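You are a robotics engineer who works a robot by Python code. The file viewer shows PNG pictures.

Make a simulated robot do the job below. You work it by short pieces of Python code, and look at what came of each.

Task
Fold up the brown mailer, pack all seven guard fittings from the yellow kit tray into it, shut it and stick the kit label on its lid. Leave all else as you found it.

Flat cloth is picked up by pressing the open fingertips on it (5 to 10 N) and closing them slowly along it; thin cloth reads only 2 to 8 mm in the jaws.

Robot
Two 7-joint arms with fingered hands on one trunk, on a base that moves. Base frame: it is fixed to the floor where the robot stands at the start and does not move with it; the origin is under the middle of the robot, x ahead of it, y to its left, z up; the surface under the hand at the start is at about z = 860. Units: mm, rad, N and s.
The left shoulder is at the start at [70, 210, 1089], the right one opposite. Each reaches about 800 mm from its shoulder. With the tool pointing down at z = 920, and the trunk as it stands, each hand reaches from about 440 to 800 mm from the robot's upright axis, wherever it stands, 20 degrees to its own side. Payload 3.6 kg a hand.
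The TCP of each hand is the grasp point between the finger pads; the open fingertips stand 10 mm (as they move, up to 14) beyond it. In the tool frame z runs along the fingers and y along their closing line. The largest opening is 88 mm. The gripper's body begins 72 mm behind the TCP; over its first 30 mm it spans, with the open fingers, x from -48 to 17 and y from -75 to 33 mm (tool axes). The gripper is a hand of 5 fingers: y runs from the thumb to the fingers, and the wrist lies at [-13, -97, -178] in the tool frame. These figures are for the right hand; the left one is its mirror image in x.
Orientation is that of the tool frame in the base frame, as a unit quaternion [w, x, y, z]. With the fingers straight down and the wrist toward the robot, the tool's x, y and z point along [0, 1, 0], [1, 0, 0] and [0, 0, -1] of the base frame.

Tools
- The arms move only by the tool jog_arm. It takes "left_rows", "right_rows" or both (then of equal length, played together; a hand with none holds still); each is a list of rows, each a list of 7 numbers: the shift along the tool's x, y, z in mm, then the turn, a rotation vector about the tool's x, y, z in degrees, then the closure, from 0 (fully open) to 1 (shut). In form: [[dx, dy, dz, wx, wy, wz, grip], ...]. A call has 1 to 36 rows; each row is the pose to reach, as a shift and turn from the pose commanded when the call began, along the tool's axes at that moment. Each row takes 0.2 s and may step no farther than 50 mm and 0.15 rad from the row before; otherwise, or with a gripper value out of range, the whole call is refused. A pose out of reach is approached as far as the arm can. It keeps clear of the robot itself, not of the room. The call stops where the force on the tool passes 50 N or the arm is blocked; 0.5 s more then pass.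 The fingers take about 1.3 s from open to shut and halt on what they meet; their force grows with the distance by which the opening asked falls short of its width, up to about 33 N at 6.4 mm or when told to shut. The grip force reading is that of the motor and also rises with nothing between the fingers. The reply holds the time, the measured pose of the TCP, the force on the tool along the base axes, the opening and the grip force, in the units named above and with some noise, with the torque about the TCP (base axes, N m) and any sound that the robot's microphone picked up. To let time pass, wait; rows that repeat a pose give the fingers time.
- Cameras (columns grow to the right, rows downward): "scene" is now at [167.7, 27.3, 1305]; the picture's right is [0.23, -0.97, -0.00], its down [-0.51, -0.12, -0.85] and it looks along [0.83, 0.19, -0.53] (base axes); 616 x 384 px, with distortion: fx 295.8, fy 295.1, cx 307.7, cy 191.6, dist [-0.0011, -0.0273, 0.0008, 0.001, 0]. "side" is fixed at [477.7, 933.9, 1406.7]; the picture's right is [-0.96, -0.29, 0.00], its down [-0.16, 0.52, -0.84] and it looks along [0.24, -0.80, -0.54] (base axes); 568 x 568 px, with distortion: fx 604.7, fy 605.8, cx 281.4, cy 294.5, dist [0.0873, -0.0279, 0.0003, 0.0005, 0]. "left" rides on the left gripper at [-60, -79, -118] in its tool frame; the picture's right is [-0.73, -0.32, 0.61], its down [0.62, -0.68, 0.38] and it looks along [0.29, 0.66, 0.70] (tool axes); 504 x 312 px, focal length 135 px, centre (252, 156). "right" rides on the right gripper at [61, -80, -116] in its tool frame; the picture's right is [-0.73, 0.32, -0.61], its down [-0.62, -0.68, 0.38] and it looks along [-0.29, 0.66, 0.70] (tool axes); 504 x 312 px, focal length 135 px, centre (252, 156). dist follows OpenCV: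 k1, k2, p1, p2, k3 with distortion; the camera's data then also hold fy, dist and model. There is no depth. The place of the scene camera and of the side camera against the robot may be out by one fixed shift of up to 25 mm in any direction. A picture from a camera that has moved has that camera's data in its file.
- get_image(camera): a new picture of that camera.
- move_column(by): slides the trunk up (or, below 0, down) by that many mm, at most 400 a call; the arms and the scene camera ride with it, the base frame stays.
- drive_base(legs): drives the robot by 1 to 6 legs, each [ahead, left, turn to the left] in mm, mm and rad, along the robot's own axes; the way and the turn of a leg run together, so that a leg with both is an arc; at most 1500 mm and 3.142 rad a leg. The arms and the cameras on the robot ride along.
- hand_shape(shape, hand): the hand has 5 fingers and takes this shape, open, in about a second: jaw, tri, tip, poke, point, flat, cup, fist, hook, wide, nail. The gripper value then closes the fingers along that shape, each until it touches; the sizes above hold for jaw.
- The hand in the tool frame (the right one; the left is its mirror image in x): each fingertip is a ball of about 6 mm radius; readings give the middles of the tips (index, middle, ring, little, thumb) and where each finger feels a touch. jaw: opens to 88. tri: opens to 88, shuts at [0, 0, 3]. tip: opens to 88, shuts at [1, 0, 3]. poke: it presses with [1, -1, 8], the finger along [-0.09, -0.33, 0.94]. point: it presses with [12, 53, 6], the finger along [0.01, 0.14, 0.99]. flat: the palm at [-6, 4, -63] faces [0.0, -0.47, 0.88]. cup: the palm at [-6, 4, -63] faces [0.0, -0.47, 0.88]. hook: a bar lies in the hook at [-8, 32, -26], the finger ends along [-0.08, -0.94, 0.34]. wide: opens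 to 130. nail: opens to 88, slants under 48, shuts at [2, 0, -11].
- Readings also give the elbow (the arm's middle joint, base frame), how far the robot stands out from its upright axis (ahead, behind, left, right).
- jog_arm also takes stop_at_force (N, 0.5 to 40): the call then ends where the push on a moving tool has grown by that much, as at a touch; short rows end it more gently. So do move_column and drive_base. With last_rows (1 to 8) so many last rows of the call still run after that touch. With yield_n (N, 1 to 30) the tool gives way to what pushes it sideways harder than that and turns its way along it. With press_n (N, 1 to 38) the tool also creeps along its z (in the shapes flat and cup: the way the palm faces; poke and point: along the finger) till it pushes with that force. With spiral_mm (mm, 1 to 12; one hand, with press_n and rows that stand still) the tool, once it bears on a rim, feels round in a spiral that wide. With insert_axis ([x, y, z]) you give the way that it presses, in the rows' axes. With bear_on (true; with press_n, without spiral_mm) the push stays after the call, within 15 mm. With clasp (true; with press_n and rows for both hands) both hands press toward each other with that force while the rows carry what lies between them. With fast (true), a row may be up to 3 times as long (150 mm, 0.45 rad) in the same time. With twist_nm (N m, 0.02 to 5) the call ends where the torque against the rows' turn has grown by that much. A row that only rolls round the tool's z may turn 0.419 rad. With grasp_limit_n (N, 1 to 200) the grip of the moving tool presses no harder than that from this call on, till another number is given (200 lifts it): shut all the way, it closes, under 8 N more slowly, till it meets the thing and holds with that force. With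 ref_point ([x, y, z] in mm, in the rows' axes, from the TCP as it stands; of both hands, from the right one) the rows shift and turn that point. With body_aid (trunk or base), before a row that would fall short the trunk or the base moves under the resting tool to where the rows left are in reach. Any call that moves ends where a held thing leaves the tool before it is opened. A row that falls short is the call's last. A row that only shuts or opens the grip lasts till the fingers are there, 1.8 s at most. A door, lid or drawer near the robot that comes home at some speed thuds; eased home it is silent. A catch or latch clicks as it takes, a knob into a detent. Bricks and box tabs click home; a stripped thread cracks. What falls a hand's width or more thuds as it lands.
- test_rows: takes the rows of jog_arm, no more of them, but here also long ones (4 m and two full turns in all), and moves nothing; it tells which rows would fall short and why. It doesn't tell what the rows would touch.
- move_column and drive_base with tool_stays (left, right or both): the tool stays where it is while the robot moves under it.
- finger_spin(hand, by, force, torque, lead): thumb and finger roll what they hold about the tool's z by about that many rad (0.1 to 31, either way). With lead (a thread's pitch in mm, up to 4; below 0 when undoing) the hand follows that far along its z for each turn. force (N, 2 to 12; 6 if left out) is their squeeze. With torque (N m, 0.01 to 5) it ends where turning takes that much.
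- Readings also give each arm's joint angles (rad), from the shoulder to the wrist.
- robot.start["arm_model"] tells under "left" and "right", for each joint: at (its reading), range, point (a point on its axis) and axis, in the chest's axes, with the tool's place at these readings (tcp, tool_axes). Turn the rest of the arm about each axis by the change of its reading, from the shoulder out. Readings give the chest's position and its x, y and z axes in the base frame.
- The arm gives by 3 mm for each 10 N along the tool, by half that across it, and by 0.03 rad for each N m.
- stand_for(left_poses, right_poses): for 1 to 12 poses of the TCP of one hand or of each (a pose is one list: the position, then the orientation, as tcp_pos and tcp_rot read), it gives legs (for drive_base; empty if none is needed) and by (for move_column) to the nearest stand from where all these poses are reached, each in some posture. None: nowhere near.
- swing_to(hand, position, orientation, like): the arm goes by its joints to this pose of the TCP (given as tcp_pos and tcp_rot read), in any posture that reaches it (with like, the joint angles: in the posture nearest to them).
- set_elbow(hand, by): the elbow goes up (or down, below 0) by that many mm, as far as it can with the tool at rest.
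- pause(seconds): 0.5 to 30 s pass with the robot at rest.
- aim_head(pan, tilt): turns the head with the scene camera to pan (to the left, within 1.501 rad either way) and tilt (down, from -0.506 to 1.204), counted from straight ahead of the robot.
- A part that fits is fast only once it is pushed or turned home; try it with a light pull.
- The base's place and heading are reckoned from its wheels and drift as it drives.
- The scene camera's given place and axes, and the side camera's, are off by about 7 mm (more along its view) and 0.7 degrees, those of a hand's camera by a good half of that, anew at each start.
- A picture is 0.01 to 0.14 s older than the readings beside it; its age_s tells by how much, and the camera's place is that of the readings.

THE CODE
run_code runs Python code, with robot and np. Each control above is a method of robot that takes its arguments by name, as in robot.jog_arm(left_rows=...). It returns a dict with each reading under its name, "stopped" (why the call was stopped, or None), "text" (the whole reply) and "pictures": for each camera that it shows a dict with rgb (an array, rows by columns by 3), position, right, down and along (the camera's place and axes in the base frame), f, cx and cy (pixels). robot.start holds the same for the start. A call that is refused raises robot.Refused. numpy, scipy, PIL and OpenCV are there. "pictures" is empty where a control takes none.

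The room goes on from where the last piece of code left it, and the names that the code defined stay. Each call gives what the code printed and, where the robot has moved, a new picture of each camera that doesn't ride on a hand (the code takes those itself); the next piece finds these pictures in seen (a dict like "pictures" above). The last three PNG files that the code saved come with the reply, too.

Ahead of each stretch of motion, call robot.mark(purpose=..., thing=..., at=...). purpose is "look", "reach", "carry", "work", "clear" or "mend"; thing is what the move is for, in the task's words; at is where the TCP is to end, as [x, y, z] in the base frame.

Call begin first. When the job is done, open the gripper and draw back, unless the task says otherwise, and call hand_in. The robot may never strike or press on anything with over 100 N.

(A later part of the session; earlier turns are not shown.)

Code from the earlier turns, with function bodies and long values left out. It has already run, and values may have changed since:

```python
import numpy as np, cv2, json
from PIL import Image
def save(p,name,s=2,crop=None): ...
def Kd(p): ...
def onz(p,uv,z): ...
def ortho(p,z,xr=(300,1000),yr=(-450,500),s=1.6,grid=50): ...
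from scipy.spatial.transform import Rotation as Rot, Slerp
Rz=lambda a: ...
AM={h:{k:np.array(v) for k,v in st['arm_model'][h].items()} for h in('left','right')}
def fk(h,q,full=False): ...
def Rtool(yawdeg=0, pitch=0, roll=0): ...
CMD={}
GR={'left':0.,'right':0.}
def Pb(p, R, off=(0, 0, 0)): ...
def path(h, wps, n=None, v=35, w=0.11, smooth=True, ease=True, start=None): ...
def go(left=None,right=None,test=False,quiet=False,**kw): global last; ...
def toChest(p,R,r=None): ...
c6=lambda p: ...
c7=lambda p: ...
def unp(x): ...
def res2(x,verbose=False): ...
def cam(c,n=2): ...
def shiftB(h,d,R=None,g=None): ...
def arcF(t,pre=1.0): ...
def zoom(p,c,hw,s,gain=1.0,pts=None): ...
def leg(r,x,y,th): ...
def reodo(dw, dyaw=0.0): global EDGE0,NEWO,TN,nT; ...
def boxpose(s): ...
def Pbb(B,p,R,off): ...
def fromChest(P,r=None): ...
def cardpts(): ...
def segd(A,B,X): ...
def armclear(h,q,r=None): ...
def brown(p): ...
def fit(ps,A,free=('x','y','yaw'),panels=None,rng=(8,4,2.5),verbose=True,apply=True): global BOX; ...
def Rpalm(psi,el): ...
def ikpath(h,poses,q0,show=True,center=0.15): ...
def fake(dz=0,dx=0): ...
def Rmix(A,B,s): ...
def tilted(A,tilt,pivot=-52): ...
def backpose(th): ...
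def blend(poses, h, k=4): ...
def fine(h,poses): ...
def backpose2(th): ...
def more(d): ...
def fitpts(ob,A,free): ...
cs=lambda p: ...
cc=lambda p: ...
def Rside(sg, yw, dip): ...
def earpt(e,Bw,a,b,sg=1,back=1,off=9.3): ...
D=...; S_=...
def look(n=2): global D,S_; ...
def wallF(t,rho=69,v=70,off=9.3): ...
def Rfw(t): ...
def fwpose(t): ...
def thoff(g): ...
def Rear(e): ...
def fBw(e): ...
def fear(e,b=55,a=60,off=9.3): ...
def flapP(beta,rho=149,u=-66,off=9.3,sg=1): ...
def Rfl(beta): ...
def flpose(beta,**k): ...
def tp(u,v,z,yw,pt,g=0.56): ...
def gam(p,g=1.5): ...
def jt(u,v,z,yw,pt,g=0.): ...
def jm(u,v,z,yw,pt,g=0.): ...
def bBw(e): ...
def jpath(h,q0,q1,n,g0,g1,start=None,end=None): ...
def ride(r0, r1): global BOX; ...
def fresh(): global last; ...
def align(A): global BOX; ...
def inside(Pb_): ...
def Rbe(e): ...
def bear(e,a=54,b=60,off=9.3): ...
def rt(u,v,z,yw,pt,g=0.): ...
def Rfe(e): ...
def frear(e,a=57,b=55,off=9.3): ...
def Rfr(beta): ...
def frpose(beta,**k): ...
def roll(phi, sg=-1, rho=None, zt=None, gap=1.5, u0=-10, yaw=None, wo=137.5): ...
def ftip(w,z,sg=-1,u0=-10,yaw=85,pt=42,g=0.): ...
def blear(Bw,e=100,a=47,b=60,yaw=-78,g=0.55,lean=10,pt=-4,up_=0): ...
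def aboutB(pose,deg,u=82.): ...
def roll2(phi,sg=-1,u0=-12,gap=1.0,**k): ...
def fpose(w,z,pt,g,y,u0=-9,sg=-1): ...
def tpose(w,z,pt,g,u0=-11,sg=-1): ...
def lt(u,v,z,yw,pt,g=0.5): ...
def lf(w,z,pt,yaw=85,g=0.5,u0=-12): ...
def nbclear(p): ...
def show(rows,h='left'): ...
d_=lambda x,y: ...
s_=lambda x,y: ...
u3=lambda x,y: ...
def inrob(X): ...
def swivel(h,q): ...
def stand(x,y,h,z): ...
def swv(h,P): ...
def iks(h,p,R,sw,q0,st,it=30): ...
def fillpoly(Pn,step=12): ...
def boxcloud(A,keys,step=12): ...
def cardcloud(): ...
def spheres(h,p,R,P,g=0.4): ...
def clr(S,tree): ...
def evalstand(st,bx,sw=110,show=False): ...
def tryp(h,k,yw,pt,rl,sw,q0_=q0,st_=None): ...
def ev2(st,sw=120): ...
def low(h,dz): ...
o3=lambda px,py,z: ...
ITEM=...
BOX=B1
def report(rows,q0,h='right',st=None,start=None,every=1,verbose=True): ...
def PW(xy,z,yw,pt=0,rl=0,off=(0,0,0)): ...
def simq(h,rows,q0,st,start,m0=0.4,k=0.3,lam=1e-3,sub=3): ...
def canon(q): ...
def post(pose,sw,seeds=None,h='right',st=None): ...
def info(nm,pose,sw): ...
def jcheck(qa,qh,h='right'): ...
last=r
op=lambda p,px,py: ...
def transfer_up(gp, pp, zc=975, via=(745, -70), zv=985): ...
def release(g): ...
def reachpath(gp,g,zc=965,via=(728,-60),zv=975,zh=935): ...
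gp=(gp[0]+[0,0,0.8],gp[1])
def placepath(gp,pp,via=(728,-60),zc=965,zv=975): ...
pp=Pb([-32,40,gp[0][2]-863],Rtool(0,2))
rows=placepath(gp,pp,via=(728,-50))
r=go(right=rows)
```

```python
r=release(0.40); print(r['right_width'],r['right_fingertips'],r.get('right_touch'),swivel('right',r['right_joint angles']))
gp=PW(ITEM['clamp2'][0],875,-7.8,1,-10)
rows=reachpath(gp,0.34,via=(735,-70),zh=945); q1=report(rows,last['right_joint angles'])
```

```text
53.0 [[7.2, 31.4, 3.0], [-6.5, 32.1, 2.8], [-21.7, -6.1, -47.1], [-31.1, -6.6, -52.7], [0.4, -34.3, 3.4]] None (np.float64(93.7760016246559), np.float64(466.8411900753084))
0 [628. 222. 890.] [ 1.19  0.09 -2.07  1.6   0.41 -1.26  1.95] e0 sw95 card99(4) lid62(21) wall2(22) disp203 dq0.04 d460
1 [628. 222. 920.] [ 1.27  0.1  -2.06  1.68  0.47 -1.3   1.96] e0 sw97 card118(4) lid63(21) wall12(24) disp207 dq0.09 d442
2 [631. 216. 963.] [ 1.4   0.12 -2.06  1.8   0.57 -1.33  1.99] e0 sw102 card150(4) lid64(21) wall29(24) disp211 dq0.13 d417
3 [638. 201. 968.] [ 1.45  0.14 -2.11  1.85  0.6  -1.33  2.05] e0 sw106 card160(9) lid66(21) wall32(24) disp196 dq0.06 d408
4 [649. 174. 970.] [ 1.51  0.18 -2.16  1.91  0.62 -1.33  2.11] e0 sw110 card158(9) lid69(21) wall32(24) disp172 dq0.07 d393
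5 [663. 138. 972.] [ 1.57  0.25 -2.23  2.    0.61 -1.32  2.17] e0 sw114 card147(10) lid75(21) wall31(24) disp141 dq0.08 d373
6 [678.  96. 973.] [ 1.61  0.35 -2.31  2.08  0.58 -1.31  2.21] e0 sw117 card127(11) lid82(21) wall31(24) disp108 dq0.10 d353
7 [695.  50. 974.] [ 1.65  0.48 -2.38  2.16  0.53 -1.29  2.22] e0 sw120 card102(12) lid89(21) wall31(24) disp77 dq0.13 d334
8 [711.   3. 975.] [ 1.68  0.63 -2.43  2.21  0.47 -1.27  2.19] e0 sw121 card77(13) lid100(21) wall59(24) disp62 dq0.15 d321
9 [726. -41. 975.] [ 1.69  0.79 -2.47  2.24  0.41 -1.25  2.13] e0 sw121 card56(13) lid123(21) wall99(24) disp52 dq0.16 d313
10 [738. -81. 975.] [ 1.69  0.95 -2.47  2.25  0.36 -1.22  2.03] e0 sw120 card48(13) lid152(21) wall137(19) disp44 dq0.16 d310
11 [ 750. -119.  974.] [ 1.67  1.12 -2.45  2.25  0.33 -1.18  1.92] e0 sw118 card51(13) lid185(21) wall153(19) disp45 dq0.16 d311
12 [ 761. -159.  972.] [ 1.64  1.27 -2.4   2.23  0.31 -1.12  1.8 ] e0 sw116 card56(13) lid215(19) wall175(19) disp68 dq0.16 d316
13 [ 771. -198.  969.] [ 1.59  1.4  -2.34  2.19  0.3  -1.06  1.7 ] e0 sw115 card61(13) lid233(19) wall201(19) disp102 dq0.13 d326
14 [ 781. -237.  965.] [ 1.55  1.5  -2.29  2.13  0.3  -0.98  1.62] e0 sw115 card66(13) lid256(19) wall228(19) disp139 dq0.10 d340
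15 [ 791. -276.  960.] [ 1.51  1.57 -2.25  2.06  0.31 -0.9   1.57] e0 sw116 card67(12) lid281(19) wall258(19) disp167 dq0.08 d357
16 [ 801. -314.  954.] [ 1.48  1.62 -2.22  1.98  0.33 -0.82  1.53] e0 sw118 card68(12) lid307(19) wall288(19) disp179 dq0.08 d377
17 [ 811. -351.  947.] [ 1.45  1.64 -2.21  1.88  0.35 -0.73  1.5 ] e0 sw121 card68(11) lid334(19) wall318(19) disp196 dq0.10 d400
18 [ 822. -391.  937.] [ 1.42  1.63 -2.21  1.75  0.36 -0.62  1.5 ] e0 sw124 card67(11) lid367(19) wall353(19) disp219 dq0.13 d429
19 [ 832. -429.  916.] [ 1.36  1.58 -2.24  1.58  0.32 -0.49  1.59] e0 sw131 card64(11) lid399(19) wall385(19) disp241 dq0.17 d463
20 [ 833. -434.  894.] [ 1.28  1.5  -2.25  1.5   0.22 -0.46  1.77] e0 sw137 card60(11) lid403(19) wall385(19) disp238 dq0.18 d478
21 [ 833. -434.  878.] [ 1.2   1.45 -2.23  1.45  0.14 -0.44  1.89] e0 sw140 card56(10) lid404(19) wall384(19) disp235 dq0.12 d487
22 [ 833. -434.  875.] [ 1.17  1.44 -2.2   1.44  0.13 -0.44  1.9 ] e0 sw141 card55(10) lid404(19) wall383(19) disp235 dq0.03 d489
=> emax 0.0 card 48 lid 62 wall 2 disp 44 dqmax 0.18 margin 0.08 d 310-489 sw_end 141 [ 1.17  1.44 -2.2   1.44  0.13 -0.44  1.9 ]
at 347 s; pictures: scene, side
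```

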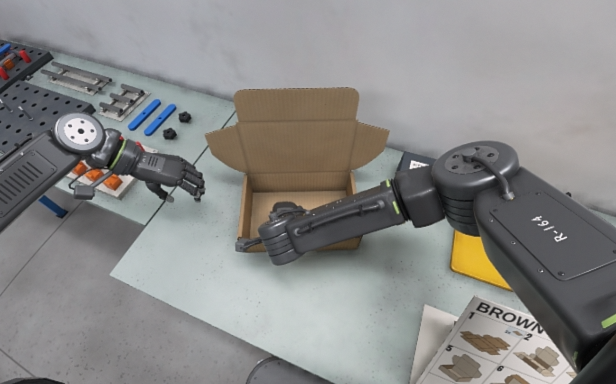

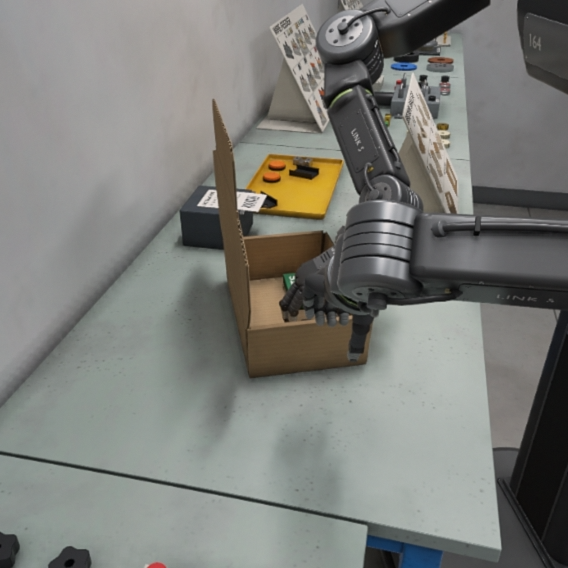

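```python
SIM=dict(m0=0.4,k=0.3,hard=0.08)
def simq(h,rows,q0,st,start,lam=1e-3,sub=3):
    m0,k,hard=SIM['m0'],SIM['k'],SIM['hard']
    q=np.array(q0,float); lo,hi=AM[h]['range'].T; out=[]; prev=start
    for p1,R1,g in rows:
        for s in np.arange(1,sub+1)/sub:
            p,R=toChest(prev[0]*(1-s)+p1*s,prev[1]@Rot.from_rotvec(Rot.from_matrix(prev[1].T@R1).as_rotvec()*s).as_matrix(),st)
            for it in range(3):
                pp,Rr,P,A=fk(h,q,True); e=np.r_[(p-pp)/300,Rot.from_matrix(R@Rr.T).as_rotvec()]; J=np.vstack([np.cross(A,pp-P).T/300,A.T])
                Jp=J.T@np.linalg.inv(J@J.T+lam*np.eye(6)); gr=np.maximum(0,1-(q-lo)/m0)-np.maximum(0,1-(hi-q)/m0)
                nv=np.linalg.svd(J)[2][-1]; dq=Jp@e+(k if it==0 else 0)*nv*(nv@gr)/sub
                v=np.clip(q+dq,lo+hard,hi-hard)-(q+dq); j=np.abs(v).argmax()
                if abs(v[j])>0 and abs(nv[j])>0.05: dq=dq+nv*np.clip(v[j]/nv[j],-.2,.2)
                q=np.clip(q+dq*min(1,0.3/(np.abs(dq).max()+1e-9)),lo+.005,hi-.005)
        pp,Rr,P,A=fk(h,q,True); out.append((q.copy(),np.linalg.norm(p-pp)+300*Rot.from_matrix(R@Rr.T).magnitude(),fromChest(P,st))); prev=(p1,R1)
    return out
gp1=PW(ITEM['clamp1'][0],874.8,8,2,0,off=(0,-2.5,0)); rows_old=placepath(gp1,pp,via=(728,-50))
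for S in (dict(m0=.4,k=.3,hard=.08),dict(m0=.4,k=.3,hard=.02),dict(m0=.4,k=.1,hard=.02),dict(m0=.4,k=0,hard=.02),dict(m0=.7,k=.1,hard=.02),dict(m0=.7,k=.3,hard=.02),dict(m0=1.0,k=.1,hard=.02)):
    SIM=S; print(S); report(rows_old,[1.117,1.223,-2.138,1.972,-0.061,-0.897,2.046],start=gp1,verbose=False); report(rows,last['right_joint angles'],verbose=False)
```

```text
{'m0': 0.4, 'k': 0.3, 'hard': 0.08}
=> emax 0.0 card 2 lid 62 wall -17 disp 20 dqmax 1.04 margin 0.08 d 306-469 sw_end 110 [ 1.3  -0.03 -2.27  1.55  0.5  -1.15  2.14]
=> emax 0.0 card 48 lid 62 wall 2 disp 44 dqmax 0.18 margin 0.08 d 310-489 sw_end 141 [ 1.17  1.44 -2.2   1.44  0.13 -0.44  1.9 ]
{'m0': 0.4, 'k': 0.3, 'hard': 0.02}
=> emax 0.0 card 2 lid 62 wall -17 disp 20 dqmax 1.01 margin 0.02 d 306-469 sw_end 108 [ 1.28 -0.01 -2.24  1.55  0.48 -1.17  2.11]
=> emax 0.0 card 48 lid 62 wall 2 disp 44 dqmax 0.18 margin 0.07 d 310-489 sw_end 141 [ 1.17  1.44 -2.2   1.44  0.13 -0.44  1.9 ]
{'m0': 0.4, 'k': 0.1, 'hard': 0.02}
=> emax 0.0 card 2 lid 62 wall -17 disp 20 dqmax 1.01 margin 0.02 d 306-469 sw_end 100 [ 1.21  0.04 -2.15  1.55  0.42 -1.21  2.02]
=> emax 0.0 card 48 lid 62 wall 2 disp 44 dqmax 0.22 margin 0.02 d 310-489 sw_end 142 [ 1.28  1.43 -2.34  1.44  0.11 -0.44  1.95]
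{'m0': 0.4, 'k': 0, 'hard': 0.02}
=> emax 0.0 card 2 lid 62 wall -17 disp 20 dqmax 1.01 margin 0.02 d 306-469 sw_end 96 [ 1.16  0.07 -2.08  1.55  0.39 -1.23  1.97]
=> emax 0.0 card 48 lid 62 wall 2 disp 44 dqmax 0.26 margin 0.02 d 310-489 sw_end 146 [ 1.43  1.41 -2.52  1.44  0.07 -0.43  2.04]
{'m0': 0.7, 'k': 0.1, 'hard': 0.02}
=> emax 0.0 card 2 lid 62 wall -17 disp 20 dqmax 1.01 margin 0.02 d 306-469 sw_end 96 [ 1.16  0.07 -2.09  1.55  0.39 -1.23  1.97]
=> emax 0.0 card 48 lid 62 wall 2 disp 44 dqmax 0.19 margin 0.02 d 310-489 sw_end 141 [ 1.19  1.44 -2.23  1.44  0.13 -0.44  1.91]
{'m0': 0.7, 'k': 0.3, 'hard': 0.02}
=> emax 0.0 card 2 lid 62 wall -17 disp 20 dqmax 1.00 margin 0.02 d 306-469 sw_end 96 [ 1.16  0.07 -2.09  1.55  0.39 -1.23  1.97]
=> emax 0.0 card 48 lid 62 wall 2 disp 44 dqmax 0.17 margin 0.02 d 310-489 sw_end 138 [ 0.96  1.46 -1.96  1.44  0.16 -0.44  1.84]
{'m0': 1.0, 'k': 0.1, 'hard': 0.02}
=> emax 0.0 card 2 lid 62 wall -17 disp 20 dqmax 1.00 margin 0.02 d 306-469 sw_end 92 [ 1.13  0.09 -2.04  1.55  0.36 -1.25  1.93]
=> emax 0.0 card 48 lid 62 wall 2 disp 44 dqmax 0.17 margin 0.02 d 310-489 sw_end 140 [ 1.12  1.45 -2.15  1.44  0.14 -0.44  1.89]
at 347 s; pictures: none, as the robot has not moved
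```

```python
SIM=dict(m0=.7,k=.12,hard=.03)
PX=lambda a:Rot.from_euler('x',-a,degrees=True).as_matrix()
def reachpath(gp,g,zc=965,via=(728,-60),zv=975,zh=935,ex=6):
    p0,R0=CMD['right']; g0=GR['right']
    Rm=lambda s:R0@Rot.from_rotvec(Rot.from_matrix(R0.T@gp[1]).as_rotvec()*s).as_matrix()
    a=np.array([*p0[:2],925]); a2=np.array([*p0[:2],zc])+Rz(BOX['yaw'])@[0,-8,0]; b=np.array([*via,zv]); c=np.array([*gp[0][:2],gp[0][2]+30]); m=c+(b-c)*[.2,.2,0]; m[2]=zh
    rows=path('right',[(a,R0,g0),(a2,R0@PX(ex/2),g0),(b,Rm(0.5)@PX(ex),g),(m,Rm(0.92),g),(c,gp[1],g),(gp[0]+[0,0,3],gp[1],g)],v=42,w=0.13)
    return rows+[(*gp,g)]
def placepath(gp,pp,via=(728,-60),zc=965,zv=975,ex=6):
    Rm=lambda s:gp[1]@Rot.from_rotvec(Rot.from_matrix(gp[1].T@pp[1]).as_rotvec()*s).as_matrix()
    a=np.array([*gp[0][:2],gp[0][2]+30]); b=np.array([*via,zv]); c=np.array([*pp[0][:2],925]); c2=np.array([*pp[0][:2],zc])+Rz(BOX['yaw'])@[0,-6,0]; m=a+(b-a)*[.22,.22,0]; m[2]=945
    rows=path('right',[(a,gp[1],1.),(m,Rm(0.15),1.),(b,Rm(0.55)@PX(ex),1.),(c2,pp[1]@PX(ex/2),1.),(c,pp[1],1.),(pp[0]+[0,0,4],pp[1],1.)],v=40,w=0.13)
    return rows+[(*pp,1.)]
rows=reachpath(gp,0.34,via=(745,-70),zh=945); q1=report(rows,last['right_joint angles'],verbose=False)
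robot.mark(purpose='reach',thing='guard fitting (steel clamp)',at=[float(x) for x in gp[0]])
r=go(right=rows+[(*gp,0.34),(*gp,1.)],grasp_limit_n=14)
print(r['right_tcp_pos'],gp[0],r['right_fingertips'],r['right_contact_force'])
look(2); save(D,'c.png',s=5,crop=(240,60,440,250)); save(cam('right',2),'a.png',s=3); save(S_,'b.png',s=5,crop=(200,130,420,280))
```

```text
=> emax 0.0 card 35 lid 62 wall 2 disp 44 dqmax 0.20 margin 0.03 d 310-489 sw_end 141 [ 1.21  1.44 -2.26  1.44  0.12 -0.44  1.92]
t=352.7 stopped=None
 left_mean force: [0.15, 0.11, 0.08]
 right_mean force: [0.29, -0.27, 2.18]
 right_touch: [[10.9, 29.2, 10.4], [-8.3, 20.8, 2.3], -, -, [1.4, -26.4, 5.8]]
 right joints allow a turn about the tool's z of: [2.269, -1.571]
 right: tcpB=[-162.52 -635.43   12.4 ] cmdB=[-162.23 -634.67   12.  ] F_B=[ 0.17 -0.32  3.2 ] w=43.8 g=0.0
   idx=[-137.31 -645.79    8.78] mid=[-147.7  -656.88   11.92] thumb=[-186.03 -618.56    8.88] q=[1.208, 1.459, -2.236, 1.459, 0.129, -0.447, 1.899] elb=[582.0, -436.1, 1297.5]
[833.4, -434.6, 875.4] [ 833.29 -433.8   875.  ] [[7.1, 26.4, 2.9], [-8.3, 24.6, 2.4], [-21.7, -6.1, -47.1], [-31.1, -6.6, -52.7], [0.3, -29.0, 3.0]] [0.3, -0.2, 3.2]
at 353 s; pictures: scene, side, c.png, a.png, b.png
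```

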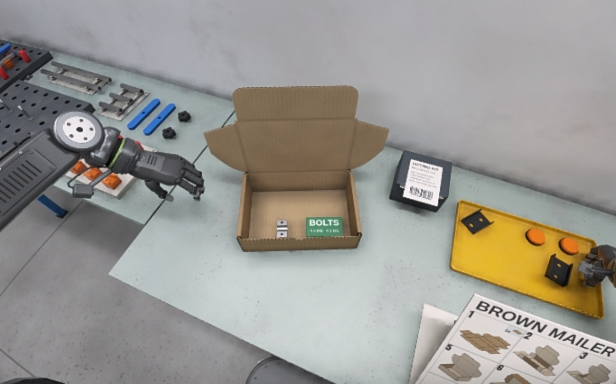

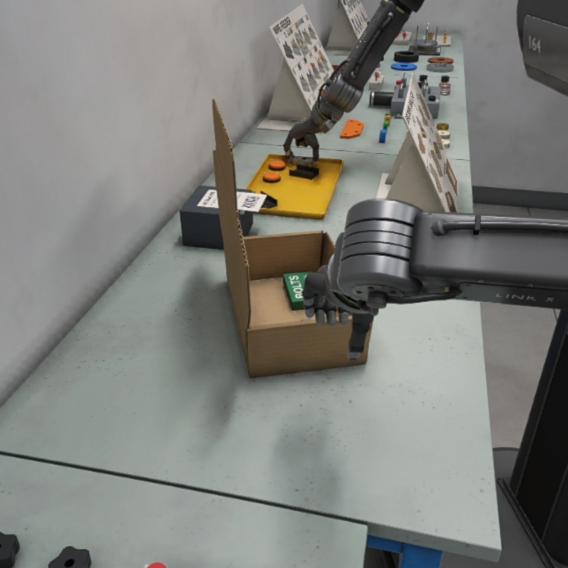

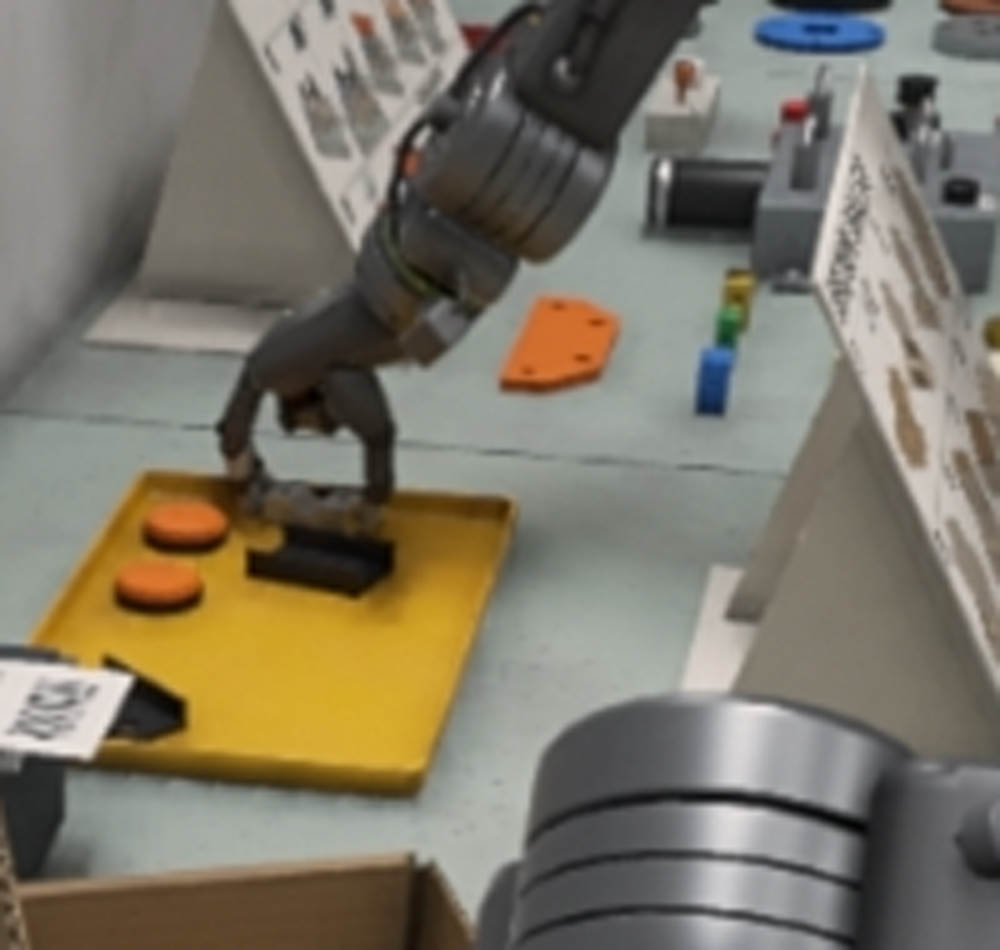

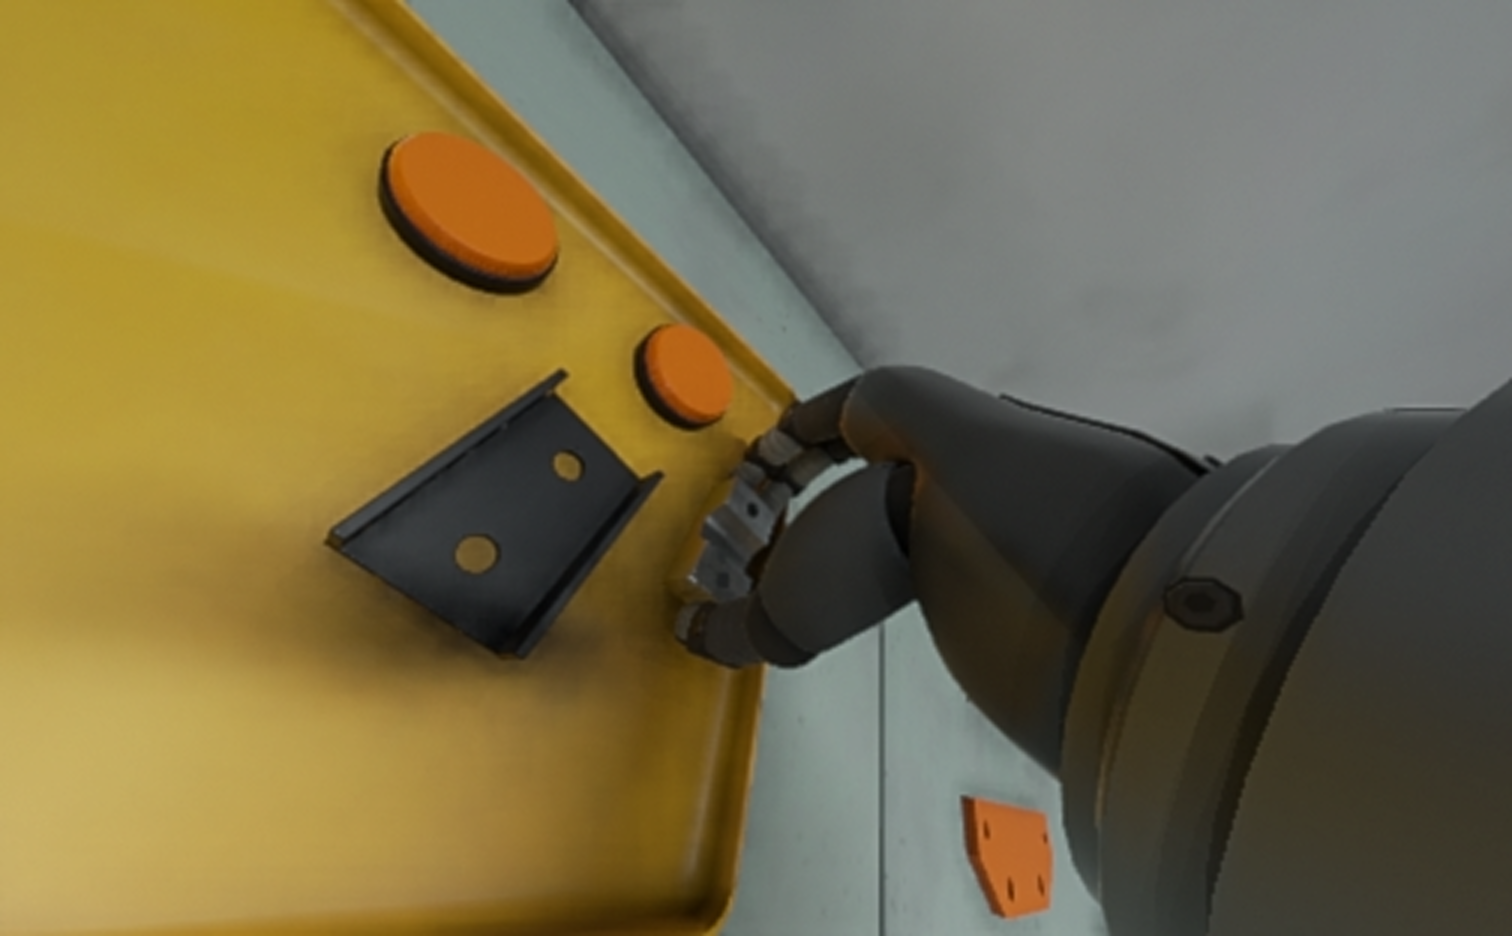

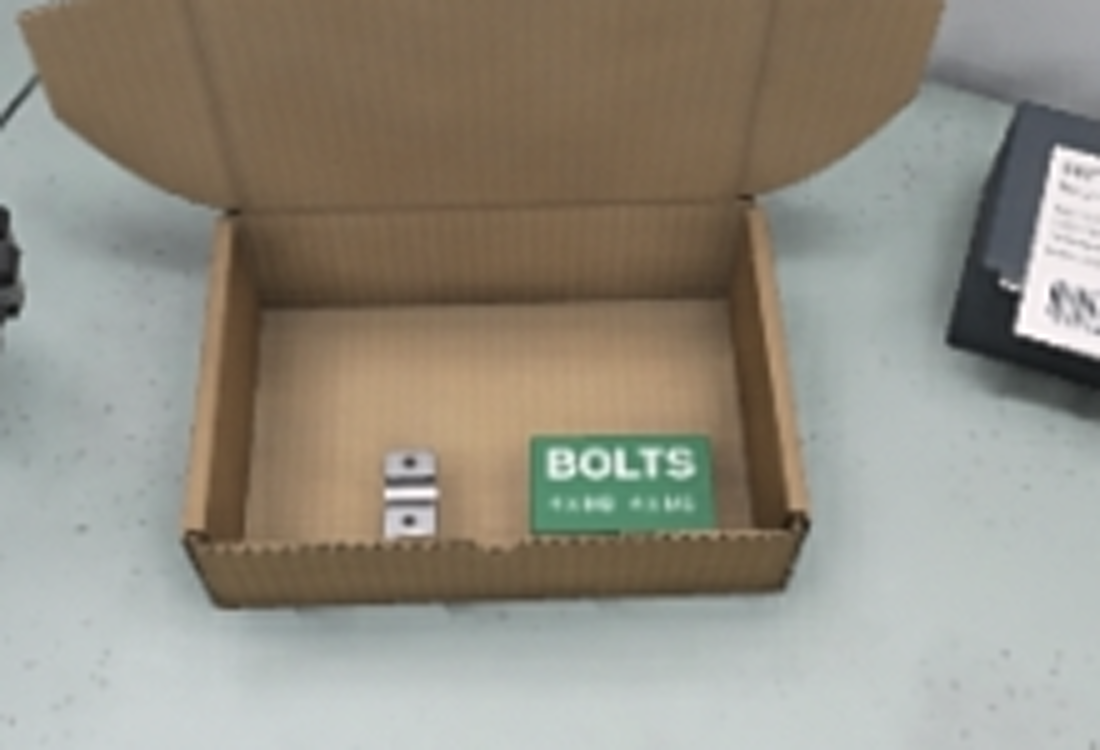

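```python
R2=cam('right',4)
Image.fromarray(ortho(R2,876,xr=(680,960),yr=(-500,-110),s=3.6,grid=20)).save('b.png')
gp=(gp[0]+[0,0,1.5],gp[1])
r=go(right=[(*gp,1.)]*3,grasp_limit_n=14)
print(r['right_tcp_pos'],gp[0],r['right_fingertips'],r['right_contact_force'])
save(cam('right',2),'a.png',s=4,crop=(170,90,350,250))
for a in ((476,554),(567,465)): print(onz(R2,u3(*a)[None],865).round(1))
```

```text
t=354.6 stopped=None
 left_mean force: [-0.17, -0.07, -0.1]
 right_mean force: [0.07, 0.28, 0.43]
 right_touch: [[6.4, 20.1, 3.5], [-6.3, 20.6, 3.2], -, -, [0.7, -24.1, 3.7]]
 right joints allow a turn about the tool's z of: [2.269, -1.571]
 right: tcpB=[-163.2  -635.86   12.3 ] cmdB=[-162.23 -634.67   13.5 ] F_B=[0.25 0.89 0.  ] w=37.5 g=10.1
   idx=[-141.04 -644.13    7.19] mid=[-148.4  -656.18   10.89] thumb=[-185.56 -620.27    9.32] q=[1.211, 1.463, -2.234, 1.466, 0.141, -0.45, 1.883] elb=[580.8, -438.9, 1298.5]
[833.0, -435.3, 875.3] [ 833.29 -433.8   876.5 ] [[7.2, 22.7, 4.3], [-7.3, 23.9, 3.1], [-20.6, -6.1, -53.6], [-30.0, -5.2, -58.6], [-0.1, -27.3, 2.6]] [-0.2, 0.9, 0.0]
[[ 796.3 -369.9  865. ]]
[[ 828.5 -375.9  865. ]]
at 355 s; pictures: scene, side, b.png, a.png
```

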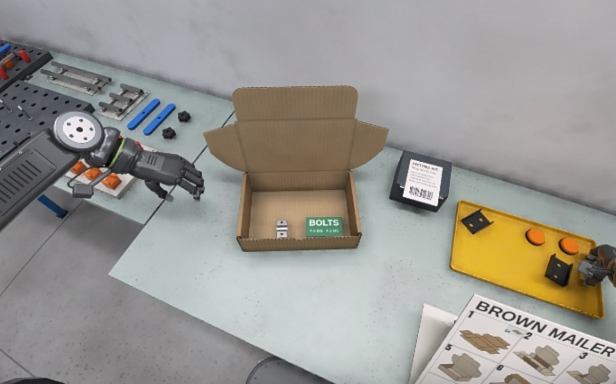

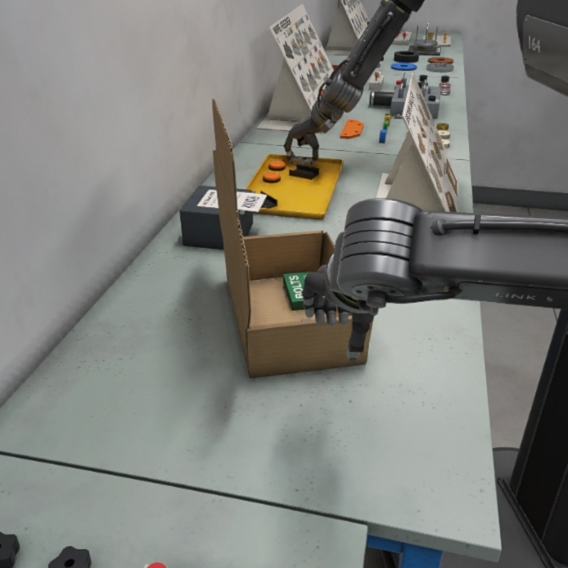

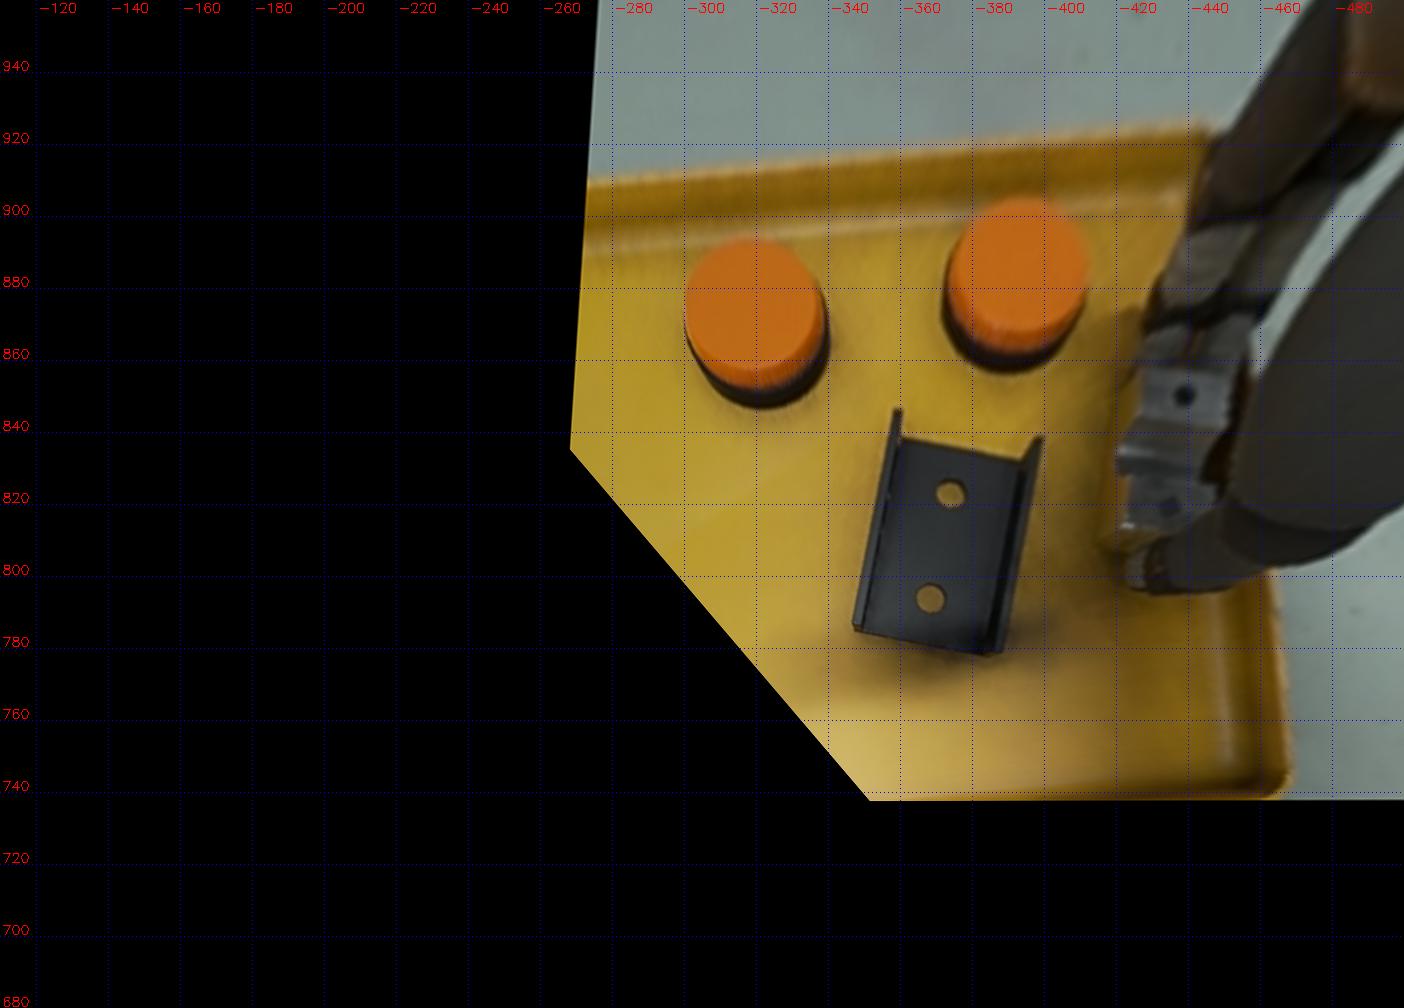

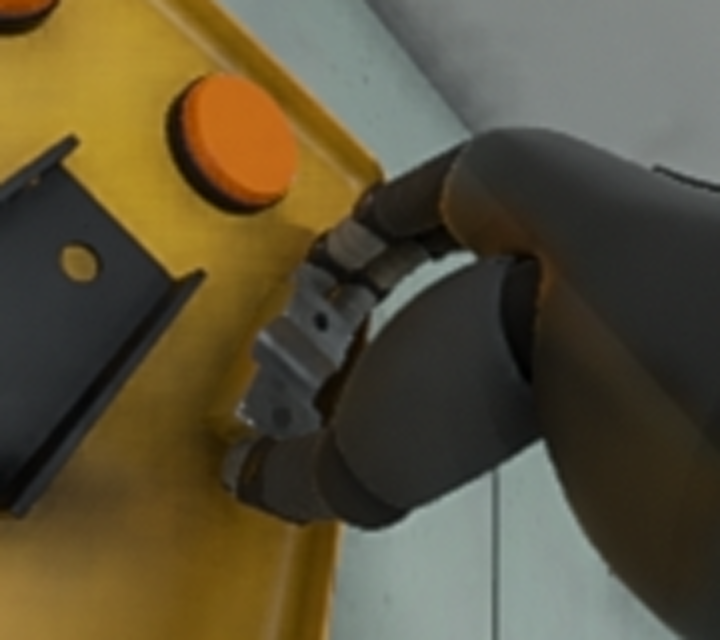

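```python
ITEM['disc1']=(np.array([875.3,-318]),-70,40); ITEM['disc2']=(np.array([885.8,-392.5]),-70,40); ITEM['br2']=(np.array([812.5,-373]),79.3,40)
pp=Pb([-33,7,12.8],Rtool(0,1,-10))
rows=placepath(gp,pp,via=(745,-60)); q1=report(rows,last['right_joint angles'],verbose=False)
robot.mark(purpose='carry',thing='guard fitting (steel clamp)',at=[float(x) for x in pp[0]])
r=go(right=rows); print(r['right_fingertips'],r['right_contact_force'])
save(cam('right',2),'a.png',s=3)
```

```text
=> emax 0.0 card 37 lid 63 wall -0 disp 52 dqmax 0.45 margin 0.03 d 312-475 sw_end 113 [ 1.34 -0.05 -2.3   1.55  0.62 -1.25  2.02]
t=360.3 stopped=None
 right_touch: [[6.8, 19.0, 3.9], [-7.7, 19.9, 3.7], -, -, [-1.5, -23.9, 3.0]]
 right joints allow a turn about the tool's z of: [0.873, -1.222]
 right: tcpB=[-33.04   6.4   13.5 ] cmdB=[-33.    7.   12.8] F_B=[ 0.29 -0.72 -0.9 ] w=36.8 g=9.7
   idx=[-9.49 13.63  9.25] mid=[-9.52 -0.79 12.13] thumb=[-60.82   5.44  11.8 ] q=[1.292, -0.002, -2.238, 1.567, 0.569, -1.293, 1.976] elb=[658.1, -38.5, 1233.0]
[[7.9, 23.5, 3.2], [-6.8, 23.5, 2.9], [-21.1, -3.1, -55.1], [-31.5, -4.6, -58.3], [-0.7, -27.8, 1.5]] [0.6, -0.5, -0.9]
at 360 s; pictures: scene, side, a.png
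```

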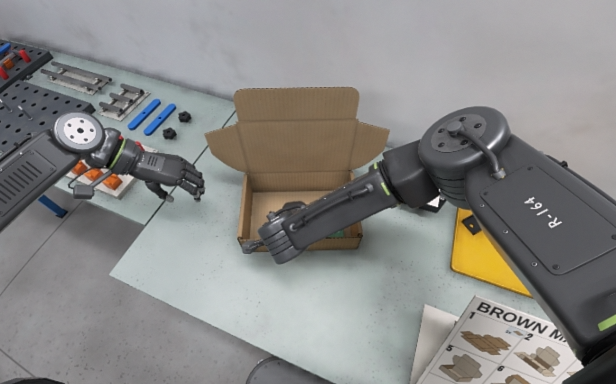

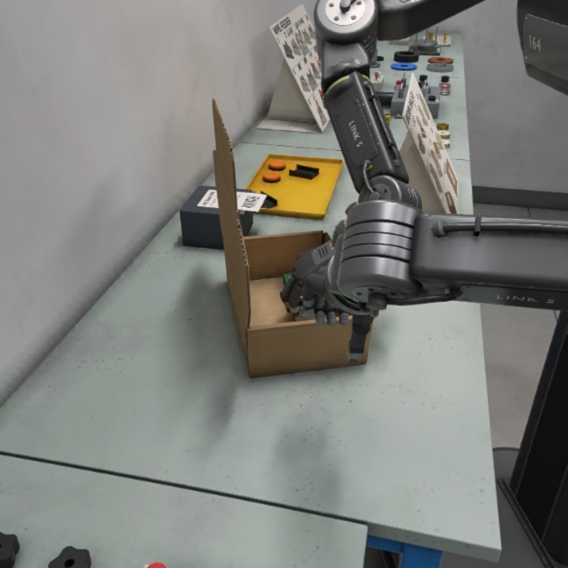

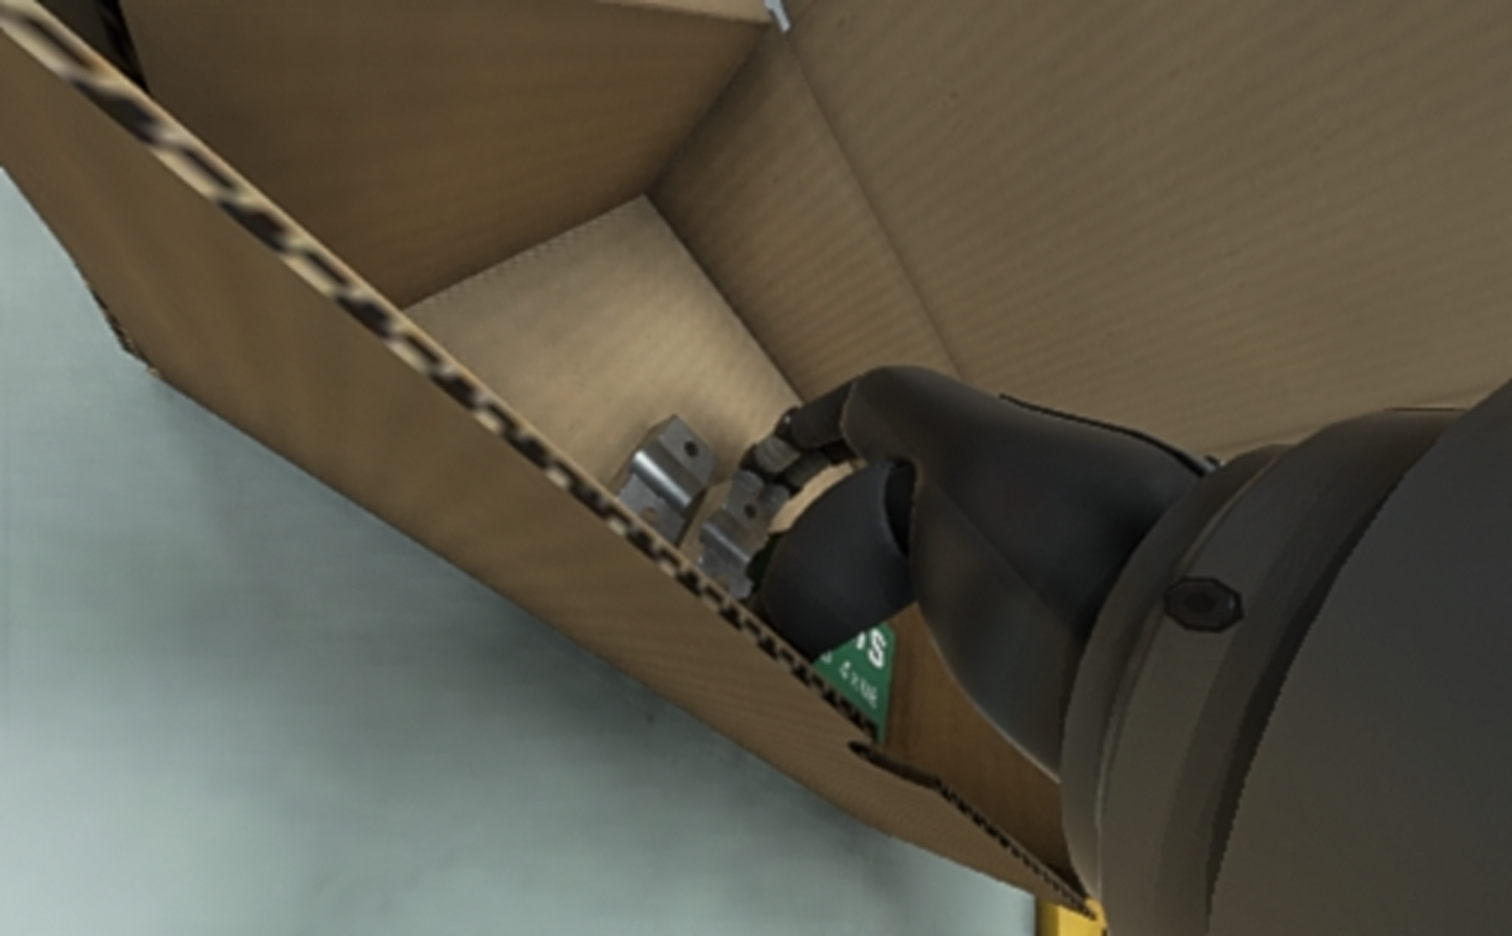

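```python
def release(g,dz=0.):
    p,R=CMD['right']; robot.mark(purpose='clear',thing='guard fitting',at=[float(x) for x in p+[0,0,1]])
    pre=[(p+[0,0,dz],R,1.)] if dz else []
    r=go(right=pre+[(p+[0,0,dz+0.3],R,g),(p+[0,0,dz+1.5],R,g)],quiet=True)
    print('released',r['stopped'],r['right_width'],r['right_fingertips'],r.get('right_touch'),r.get('heard'),np.round(swivel('right',r['right_joint angles']))); return r
r=release(0.40,-1.2)
gp=PW(ITEM['disc1'][0],875,-50,1.5,5)
rows=reachpath(gp,0.45,via=(745,-70),zh=945,ex=8); q1=report(rows,last['right_joint angles'])
```

```text
released None 52.6 [[7.1, 31.0, 3.7], [-6.8, 32.0, 3.9], [-21.0, -5.8, -47.0], [-31.0, -7.1, -53.6], [-0.3, -33.2, 1.4]] None None [108. 466.]
0 [643. 192. 890.] [ 1.31  0.02 -2.21  1.6   0.58 -1.31  1.96] e0 sw107 card128(4) lid63(21) wall1(22) disp181 dq0.04 d459
1 [643. 192. 920.] [ 1.37  0.04 -2.17  1.69  0.61 -1.36  1.94] e0 sw107 card142(4) lid63(21) wall11(24) disp183 dq0.09 d442
2 [646. 187. 963.] [ 1.53  0.03 -2.23  1.83  0.67 -1.38  2.05] e0 sw115 card175(3) lid67(21) wall27(24) disp189 dq0.17 d412
3 [653. 171. 968.] [ 1.61 -0.   -2.31  1.87  0.72 -1.38  2.2 ] e0 sw121 card182(10) lid71(21) wall29(24) disp175 dq0.15 d403
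4 [663. 143. 970.] [ 1.67 -0.   -2.39  1.93  0.76 -1.38  2.36] e0 sw127 card176(11) lid77(21) wall29(24) disp150 dq0.16 d388
5 [677. 105. 972.] [ 1.73  0.03 -2.48  2.01  0.76 -1.38  2.51] e0 sw133 card158(11) lid85(21) wall28(24) disp116 dq0.15 d369
6 [693.  61. 974.] [ 1.77  0.08 -2.56  2.09  0.74 -1.38  2.64] e3 sw137 card131(12) lid94(21) wall24(24) disp85 dq0.13 d350
7 [710.  15. 974.] [ 1.72  0.3  -2.55  2.16  0.64 -1.41  2.62] e40 sw132 card94(12) lid104(21) wall41(24) disp69 dq0.21 d333
8 [728. -29. 975.] [ 1.79  0.35 -2.56  2.2   0.6  -1.41  2.75] e96 sw133 card67(14) lid125(21) wall80(24) disp58 dq0.13 d323
9 [745. -69. 975.] [ 1.69  0.63 -2.56  2.23  0.49 -1.41  2.6 ] e69 sw128 card45(13) lid154(21) wall107(19) disp50 dq0.28 d317
10 [ 762. -105.  974.] [ 1.77  0.71 -2.56  2.2   0.48 -1.41  2.65] e82 sw128 card41(14) lid157(19) wall123(19) disp48 dq0.08 d323
11 [ 780. -142.  971.] [ 1.7   0.94 -2.54  2.17  0.44 -1.41  2.5 ] e8 sw125 card50(13) lid154(19) wall148(19) disp63 dq0.23 d332
12 [ 800. -178.  966.] [ 1.7   1.06 -2.52  2.1   0.45 -1.34  2.46] e0 sw124 card71(13) lid162(19) wall178(19) disp75 dq0.11 d349
13 [ 819. -213.  960.] [ 1.68  1.15 -2.48  2.01  0.49 -1.26  2.41] e0 sw123 card94(13) lid179(19) wall212(19) disp99 dq0.10 d370
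14 [ 837. -246.  951.] [ 1.65  1.21 -2.43  1.9   0.54 -1.18  2.37] e0 sw123 card110(12) lid204(19) wall248(19) disp118 dq0.10 d395
15 [ 855. -279.  941.] [ 1.6   1.25 -2.39  1.78  0.6  -1.1   2.34] e0 sw124 card118(11) lid235(19) wall283(19) disp129 dq0.12 d421
16 [ 873. -313.  918.] [ 1.5   1.23 -2.35  1.62  0.63 -0.98  2.34] e0 sw128 card118(10) lid270(19) wall311(13) disp137 dq0.16 d455
17 [ 875. -318.  893.] [ 1.4   1.18 -2.31  1.53  0.63 -0.94  2.39] e0 sw130 card113(10) lid275(19) wall306(13) disp128 dq0.10 d472
18 [ 875. -318.  878.] [ 1.33  1.15 -2.27  1.48  0.61 -0.91  2.41] e0 sw131 card107(9) lid275(19) wall301(13) disp120 dq0.07 d481
19 [ 875. -318.  875.] [ 1.29  1.15 -2.23  1.47  0.61 -0.92  2.41] e0 sw131 card104(9) lid275(19) wall300(13) disp119 dq0.04 d483
=> emax 95.8 card 41 lid 63 wall 1 disp 48 dqmax 0.28 margin 0.00 d 317-483 sw_end 131 [ 1.29  1.15 -2.23  1.47  0.61 -0.92  2.41]
at 362 s; pictures: scene, side
```

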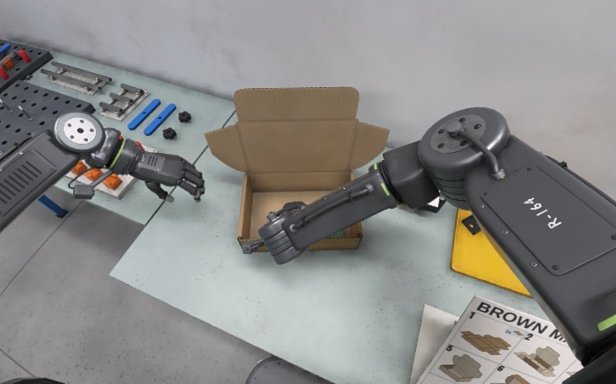

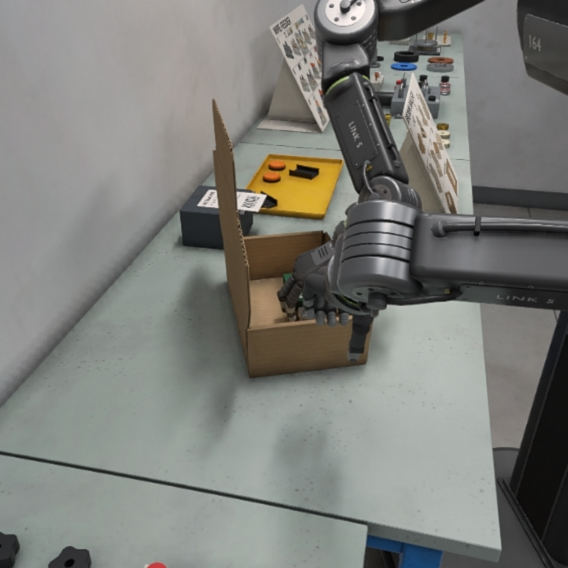

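```python
RY=lambda a:Rot.from_euler('y',a,degrees=True).as_matrix()
def reachpath(gp,g,zc=965,via=(745,-70),zv=972,zh=940,er=12,fv=0.15):
    p0,R0=CMD['right']; g0=GR['right']
    Rm=lambda s:R0@Rot.from_rotvec(Rot.from_matrix(R0.T@gp[1]).as_rotvec()*s).as_matrix()
    a=np.array([*p0[:2],925]); a2=np.array([*p0[:2],zc])+Rz(BOX['yaw'])@[0,-8,0]; b=np.array([*via,zv]); c=np.array([*gp[0][:2],gp[0][2]+30]); m=c+(b-c)*[.17,.17,0]; m[2]=zh
    rows=path('right',[(a,R0,g0),(a2,R0@RY(er/2),g0),(b,Rm(fv)@RY(er),g),(m,Rm(0.88),g),(c,gp[1],g),(gp[0]+[0,0,3],gp[1],g)],v=42,w=0.13)
    return rows+[(*gp,g)]
def placepath(gp,pp,via=(745,-70),zc=965,zv=972,er=12,fv=0.85,zh=945):
    Rm=lambda s:gp[1]@Rot.from_rotvec(Rot.from_matrix(gp[1].T@pp[1]).as_rotvec()*s).as_matrix()
    a=np.array([*gp[0][:2],gp[0][2]+30]); b=np.array([*via,zv]); c=np.array([*pp[0][:2],925]); c2=np.array([*pp[0][:2],zc])+Rz(BOX['yaw'])@[0,-6,0]; m=a+(b-a)*[.2,.2,0]; m[2]=zh
    rows=path('right',[(a,gp[1],1.),(m,Rm(0.15),1.),(b,Rm(fv)@RY(er),1.),(c2,pp[1]@RY(er/2),1.),(c,pp[1],1.),(pp[0]+[0,0,4],pp[1],1.)],v=40,w=0.13)
    return rows+[(*pp,1.)]
rows=reachpath(gp,0.45); q1=report(rows,last['right_joint angles'],every=2)
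_=go(right=rows,test=True)
```

```text
0 [643. 192. 890.] [ 1.31  0.02 -2.21  1.6   0.58 -1.31  1.96] e0 sw107 card128(4) lid63(21) wall1(22) disp181 dq0.04 d459
2 [646. 187. 964.] [ 1.46  0.15 -2.12  1.85  0.62 -1.35  1.97] e0 sw106 card157(9) lid64(21) wall30(24) disp184 dq0.16 d406
4 [665. 139. 969.] [ 1.49  0.32 -2.16  2.    0.54 -1.33  2.05] e0 sw108 card133(10) lid71(21) wall30(24) disp140 dq0.10 d373
6 [697.  53. 971.] [ 1.54  0.62 -2.27  2.17  0.38 -1.25  2.08] e0 sw112 card83(12) lid86(21) wall28(24) disp78 dq0.17 d331
8 [731. -37. 972.] [ 1.58  0.98 -2.35  2.24  0.23 -1.08  1.99] e0 sw115 card44(13) lid118(21) wall101(24) disp49 dq0.18 d313
10 [ 760. -102.  971.] [ 1.56  1.2  -2.32  2.21  0.22 -1.01  1.95] e0 sw115 card53(13) lid172(21) wall160(19) disp37 dq0.08 d320
12 [ 786. -153.  967.] [ 1.5   1.29 -2.24  2.15  0.28 -1.07  2.  ] e0 sw114 card67(13) lid192(19) wall181(19) disp69 dq0.04 d335
14 [ 813. -201.  959.] [ 1.44  1.33 -2.17  2.05  0.36 -1.11  2.09] e0 sw114 card84(12) lid194(19) wall211(19) disp96 dq0.06 d361
16 [ 840. -250.  947.] [ 1.38  1.32 -2.11  1.9   0.47 -1.13  2.17] e0 sw116 card100(11) lid214(19) wall252(19) disp120 dq0.08 d397
18 [ 872. -312.  918.] [ 1.3   1.28 -2.07  1.63  0.58 -1.03  2.25] e0 sw121 card109(10) lid268(19) wall310(13) disp136 dq0.17 d453
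20 [ 875. -318.  878.] [ 1.18  1.19 -2.06  1.48  0.58 -0.95  2.34] e0 sw125 card98(9) lid275(19) wall301(13) disp120 dq0.05 d481
21 [ 875. -318.  875.] [ 1.16  1.18 -2.04  1.47  0.58 -0.95  2.34] e0 sw125 card96(9) lid275(19) wall300(13) disp119 dq0.02 d483
=> emax 0.0 card 44 lid 63 wall 1 disp 37 dqmax 0.18 margin 0.05 d 313-483 sw_end 125 [ 1.16  1.18 -2.04  1.47  0.58 -0.95  2.34]
every row is in reach
right fingertips at the last pose, as now bent (base frame): [[901.0, -338.0, 872.0], [891.0, -347.0, 871.0], [851.0, -329.0, 920.0], [843.0, -335.0, 925.0], [854.0, -293.0, 872.0]]
at 362 s; pictures: scene, side
```

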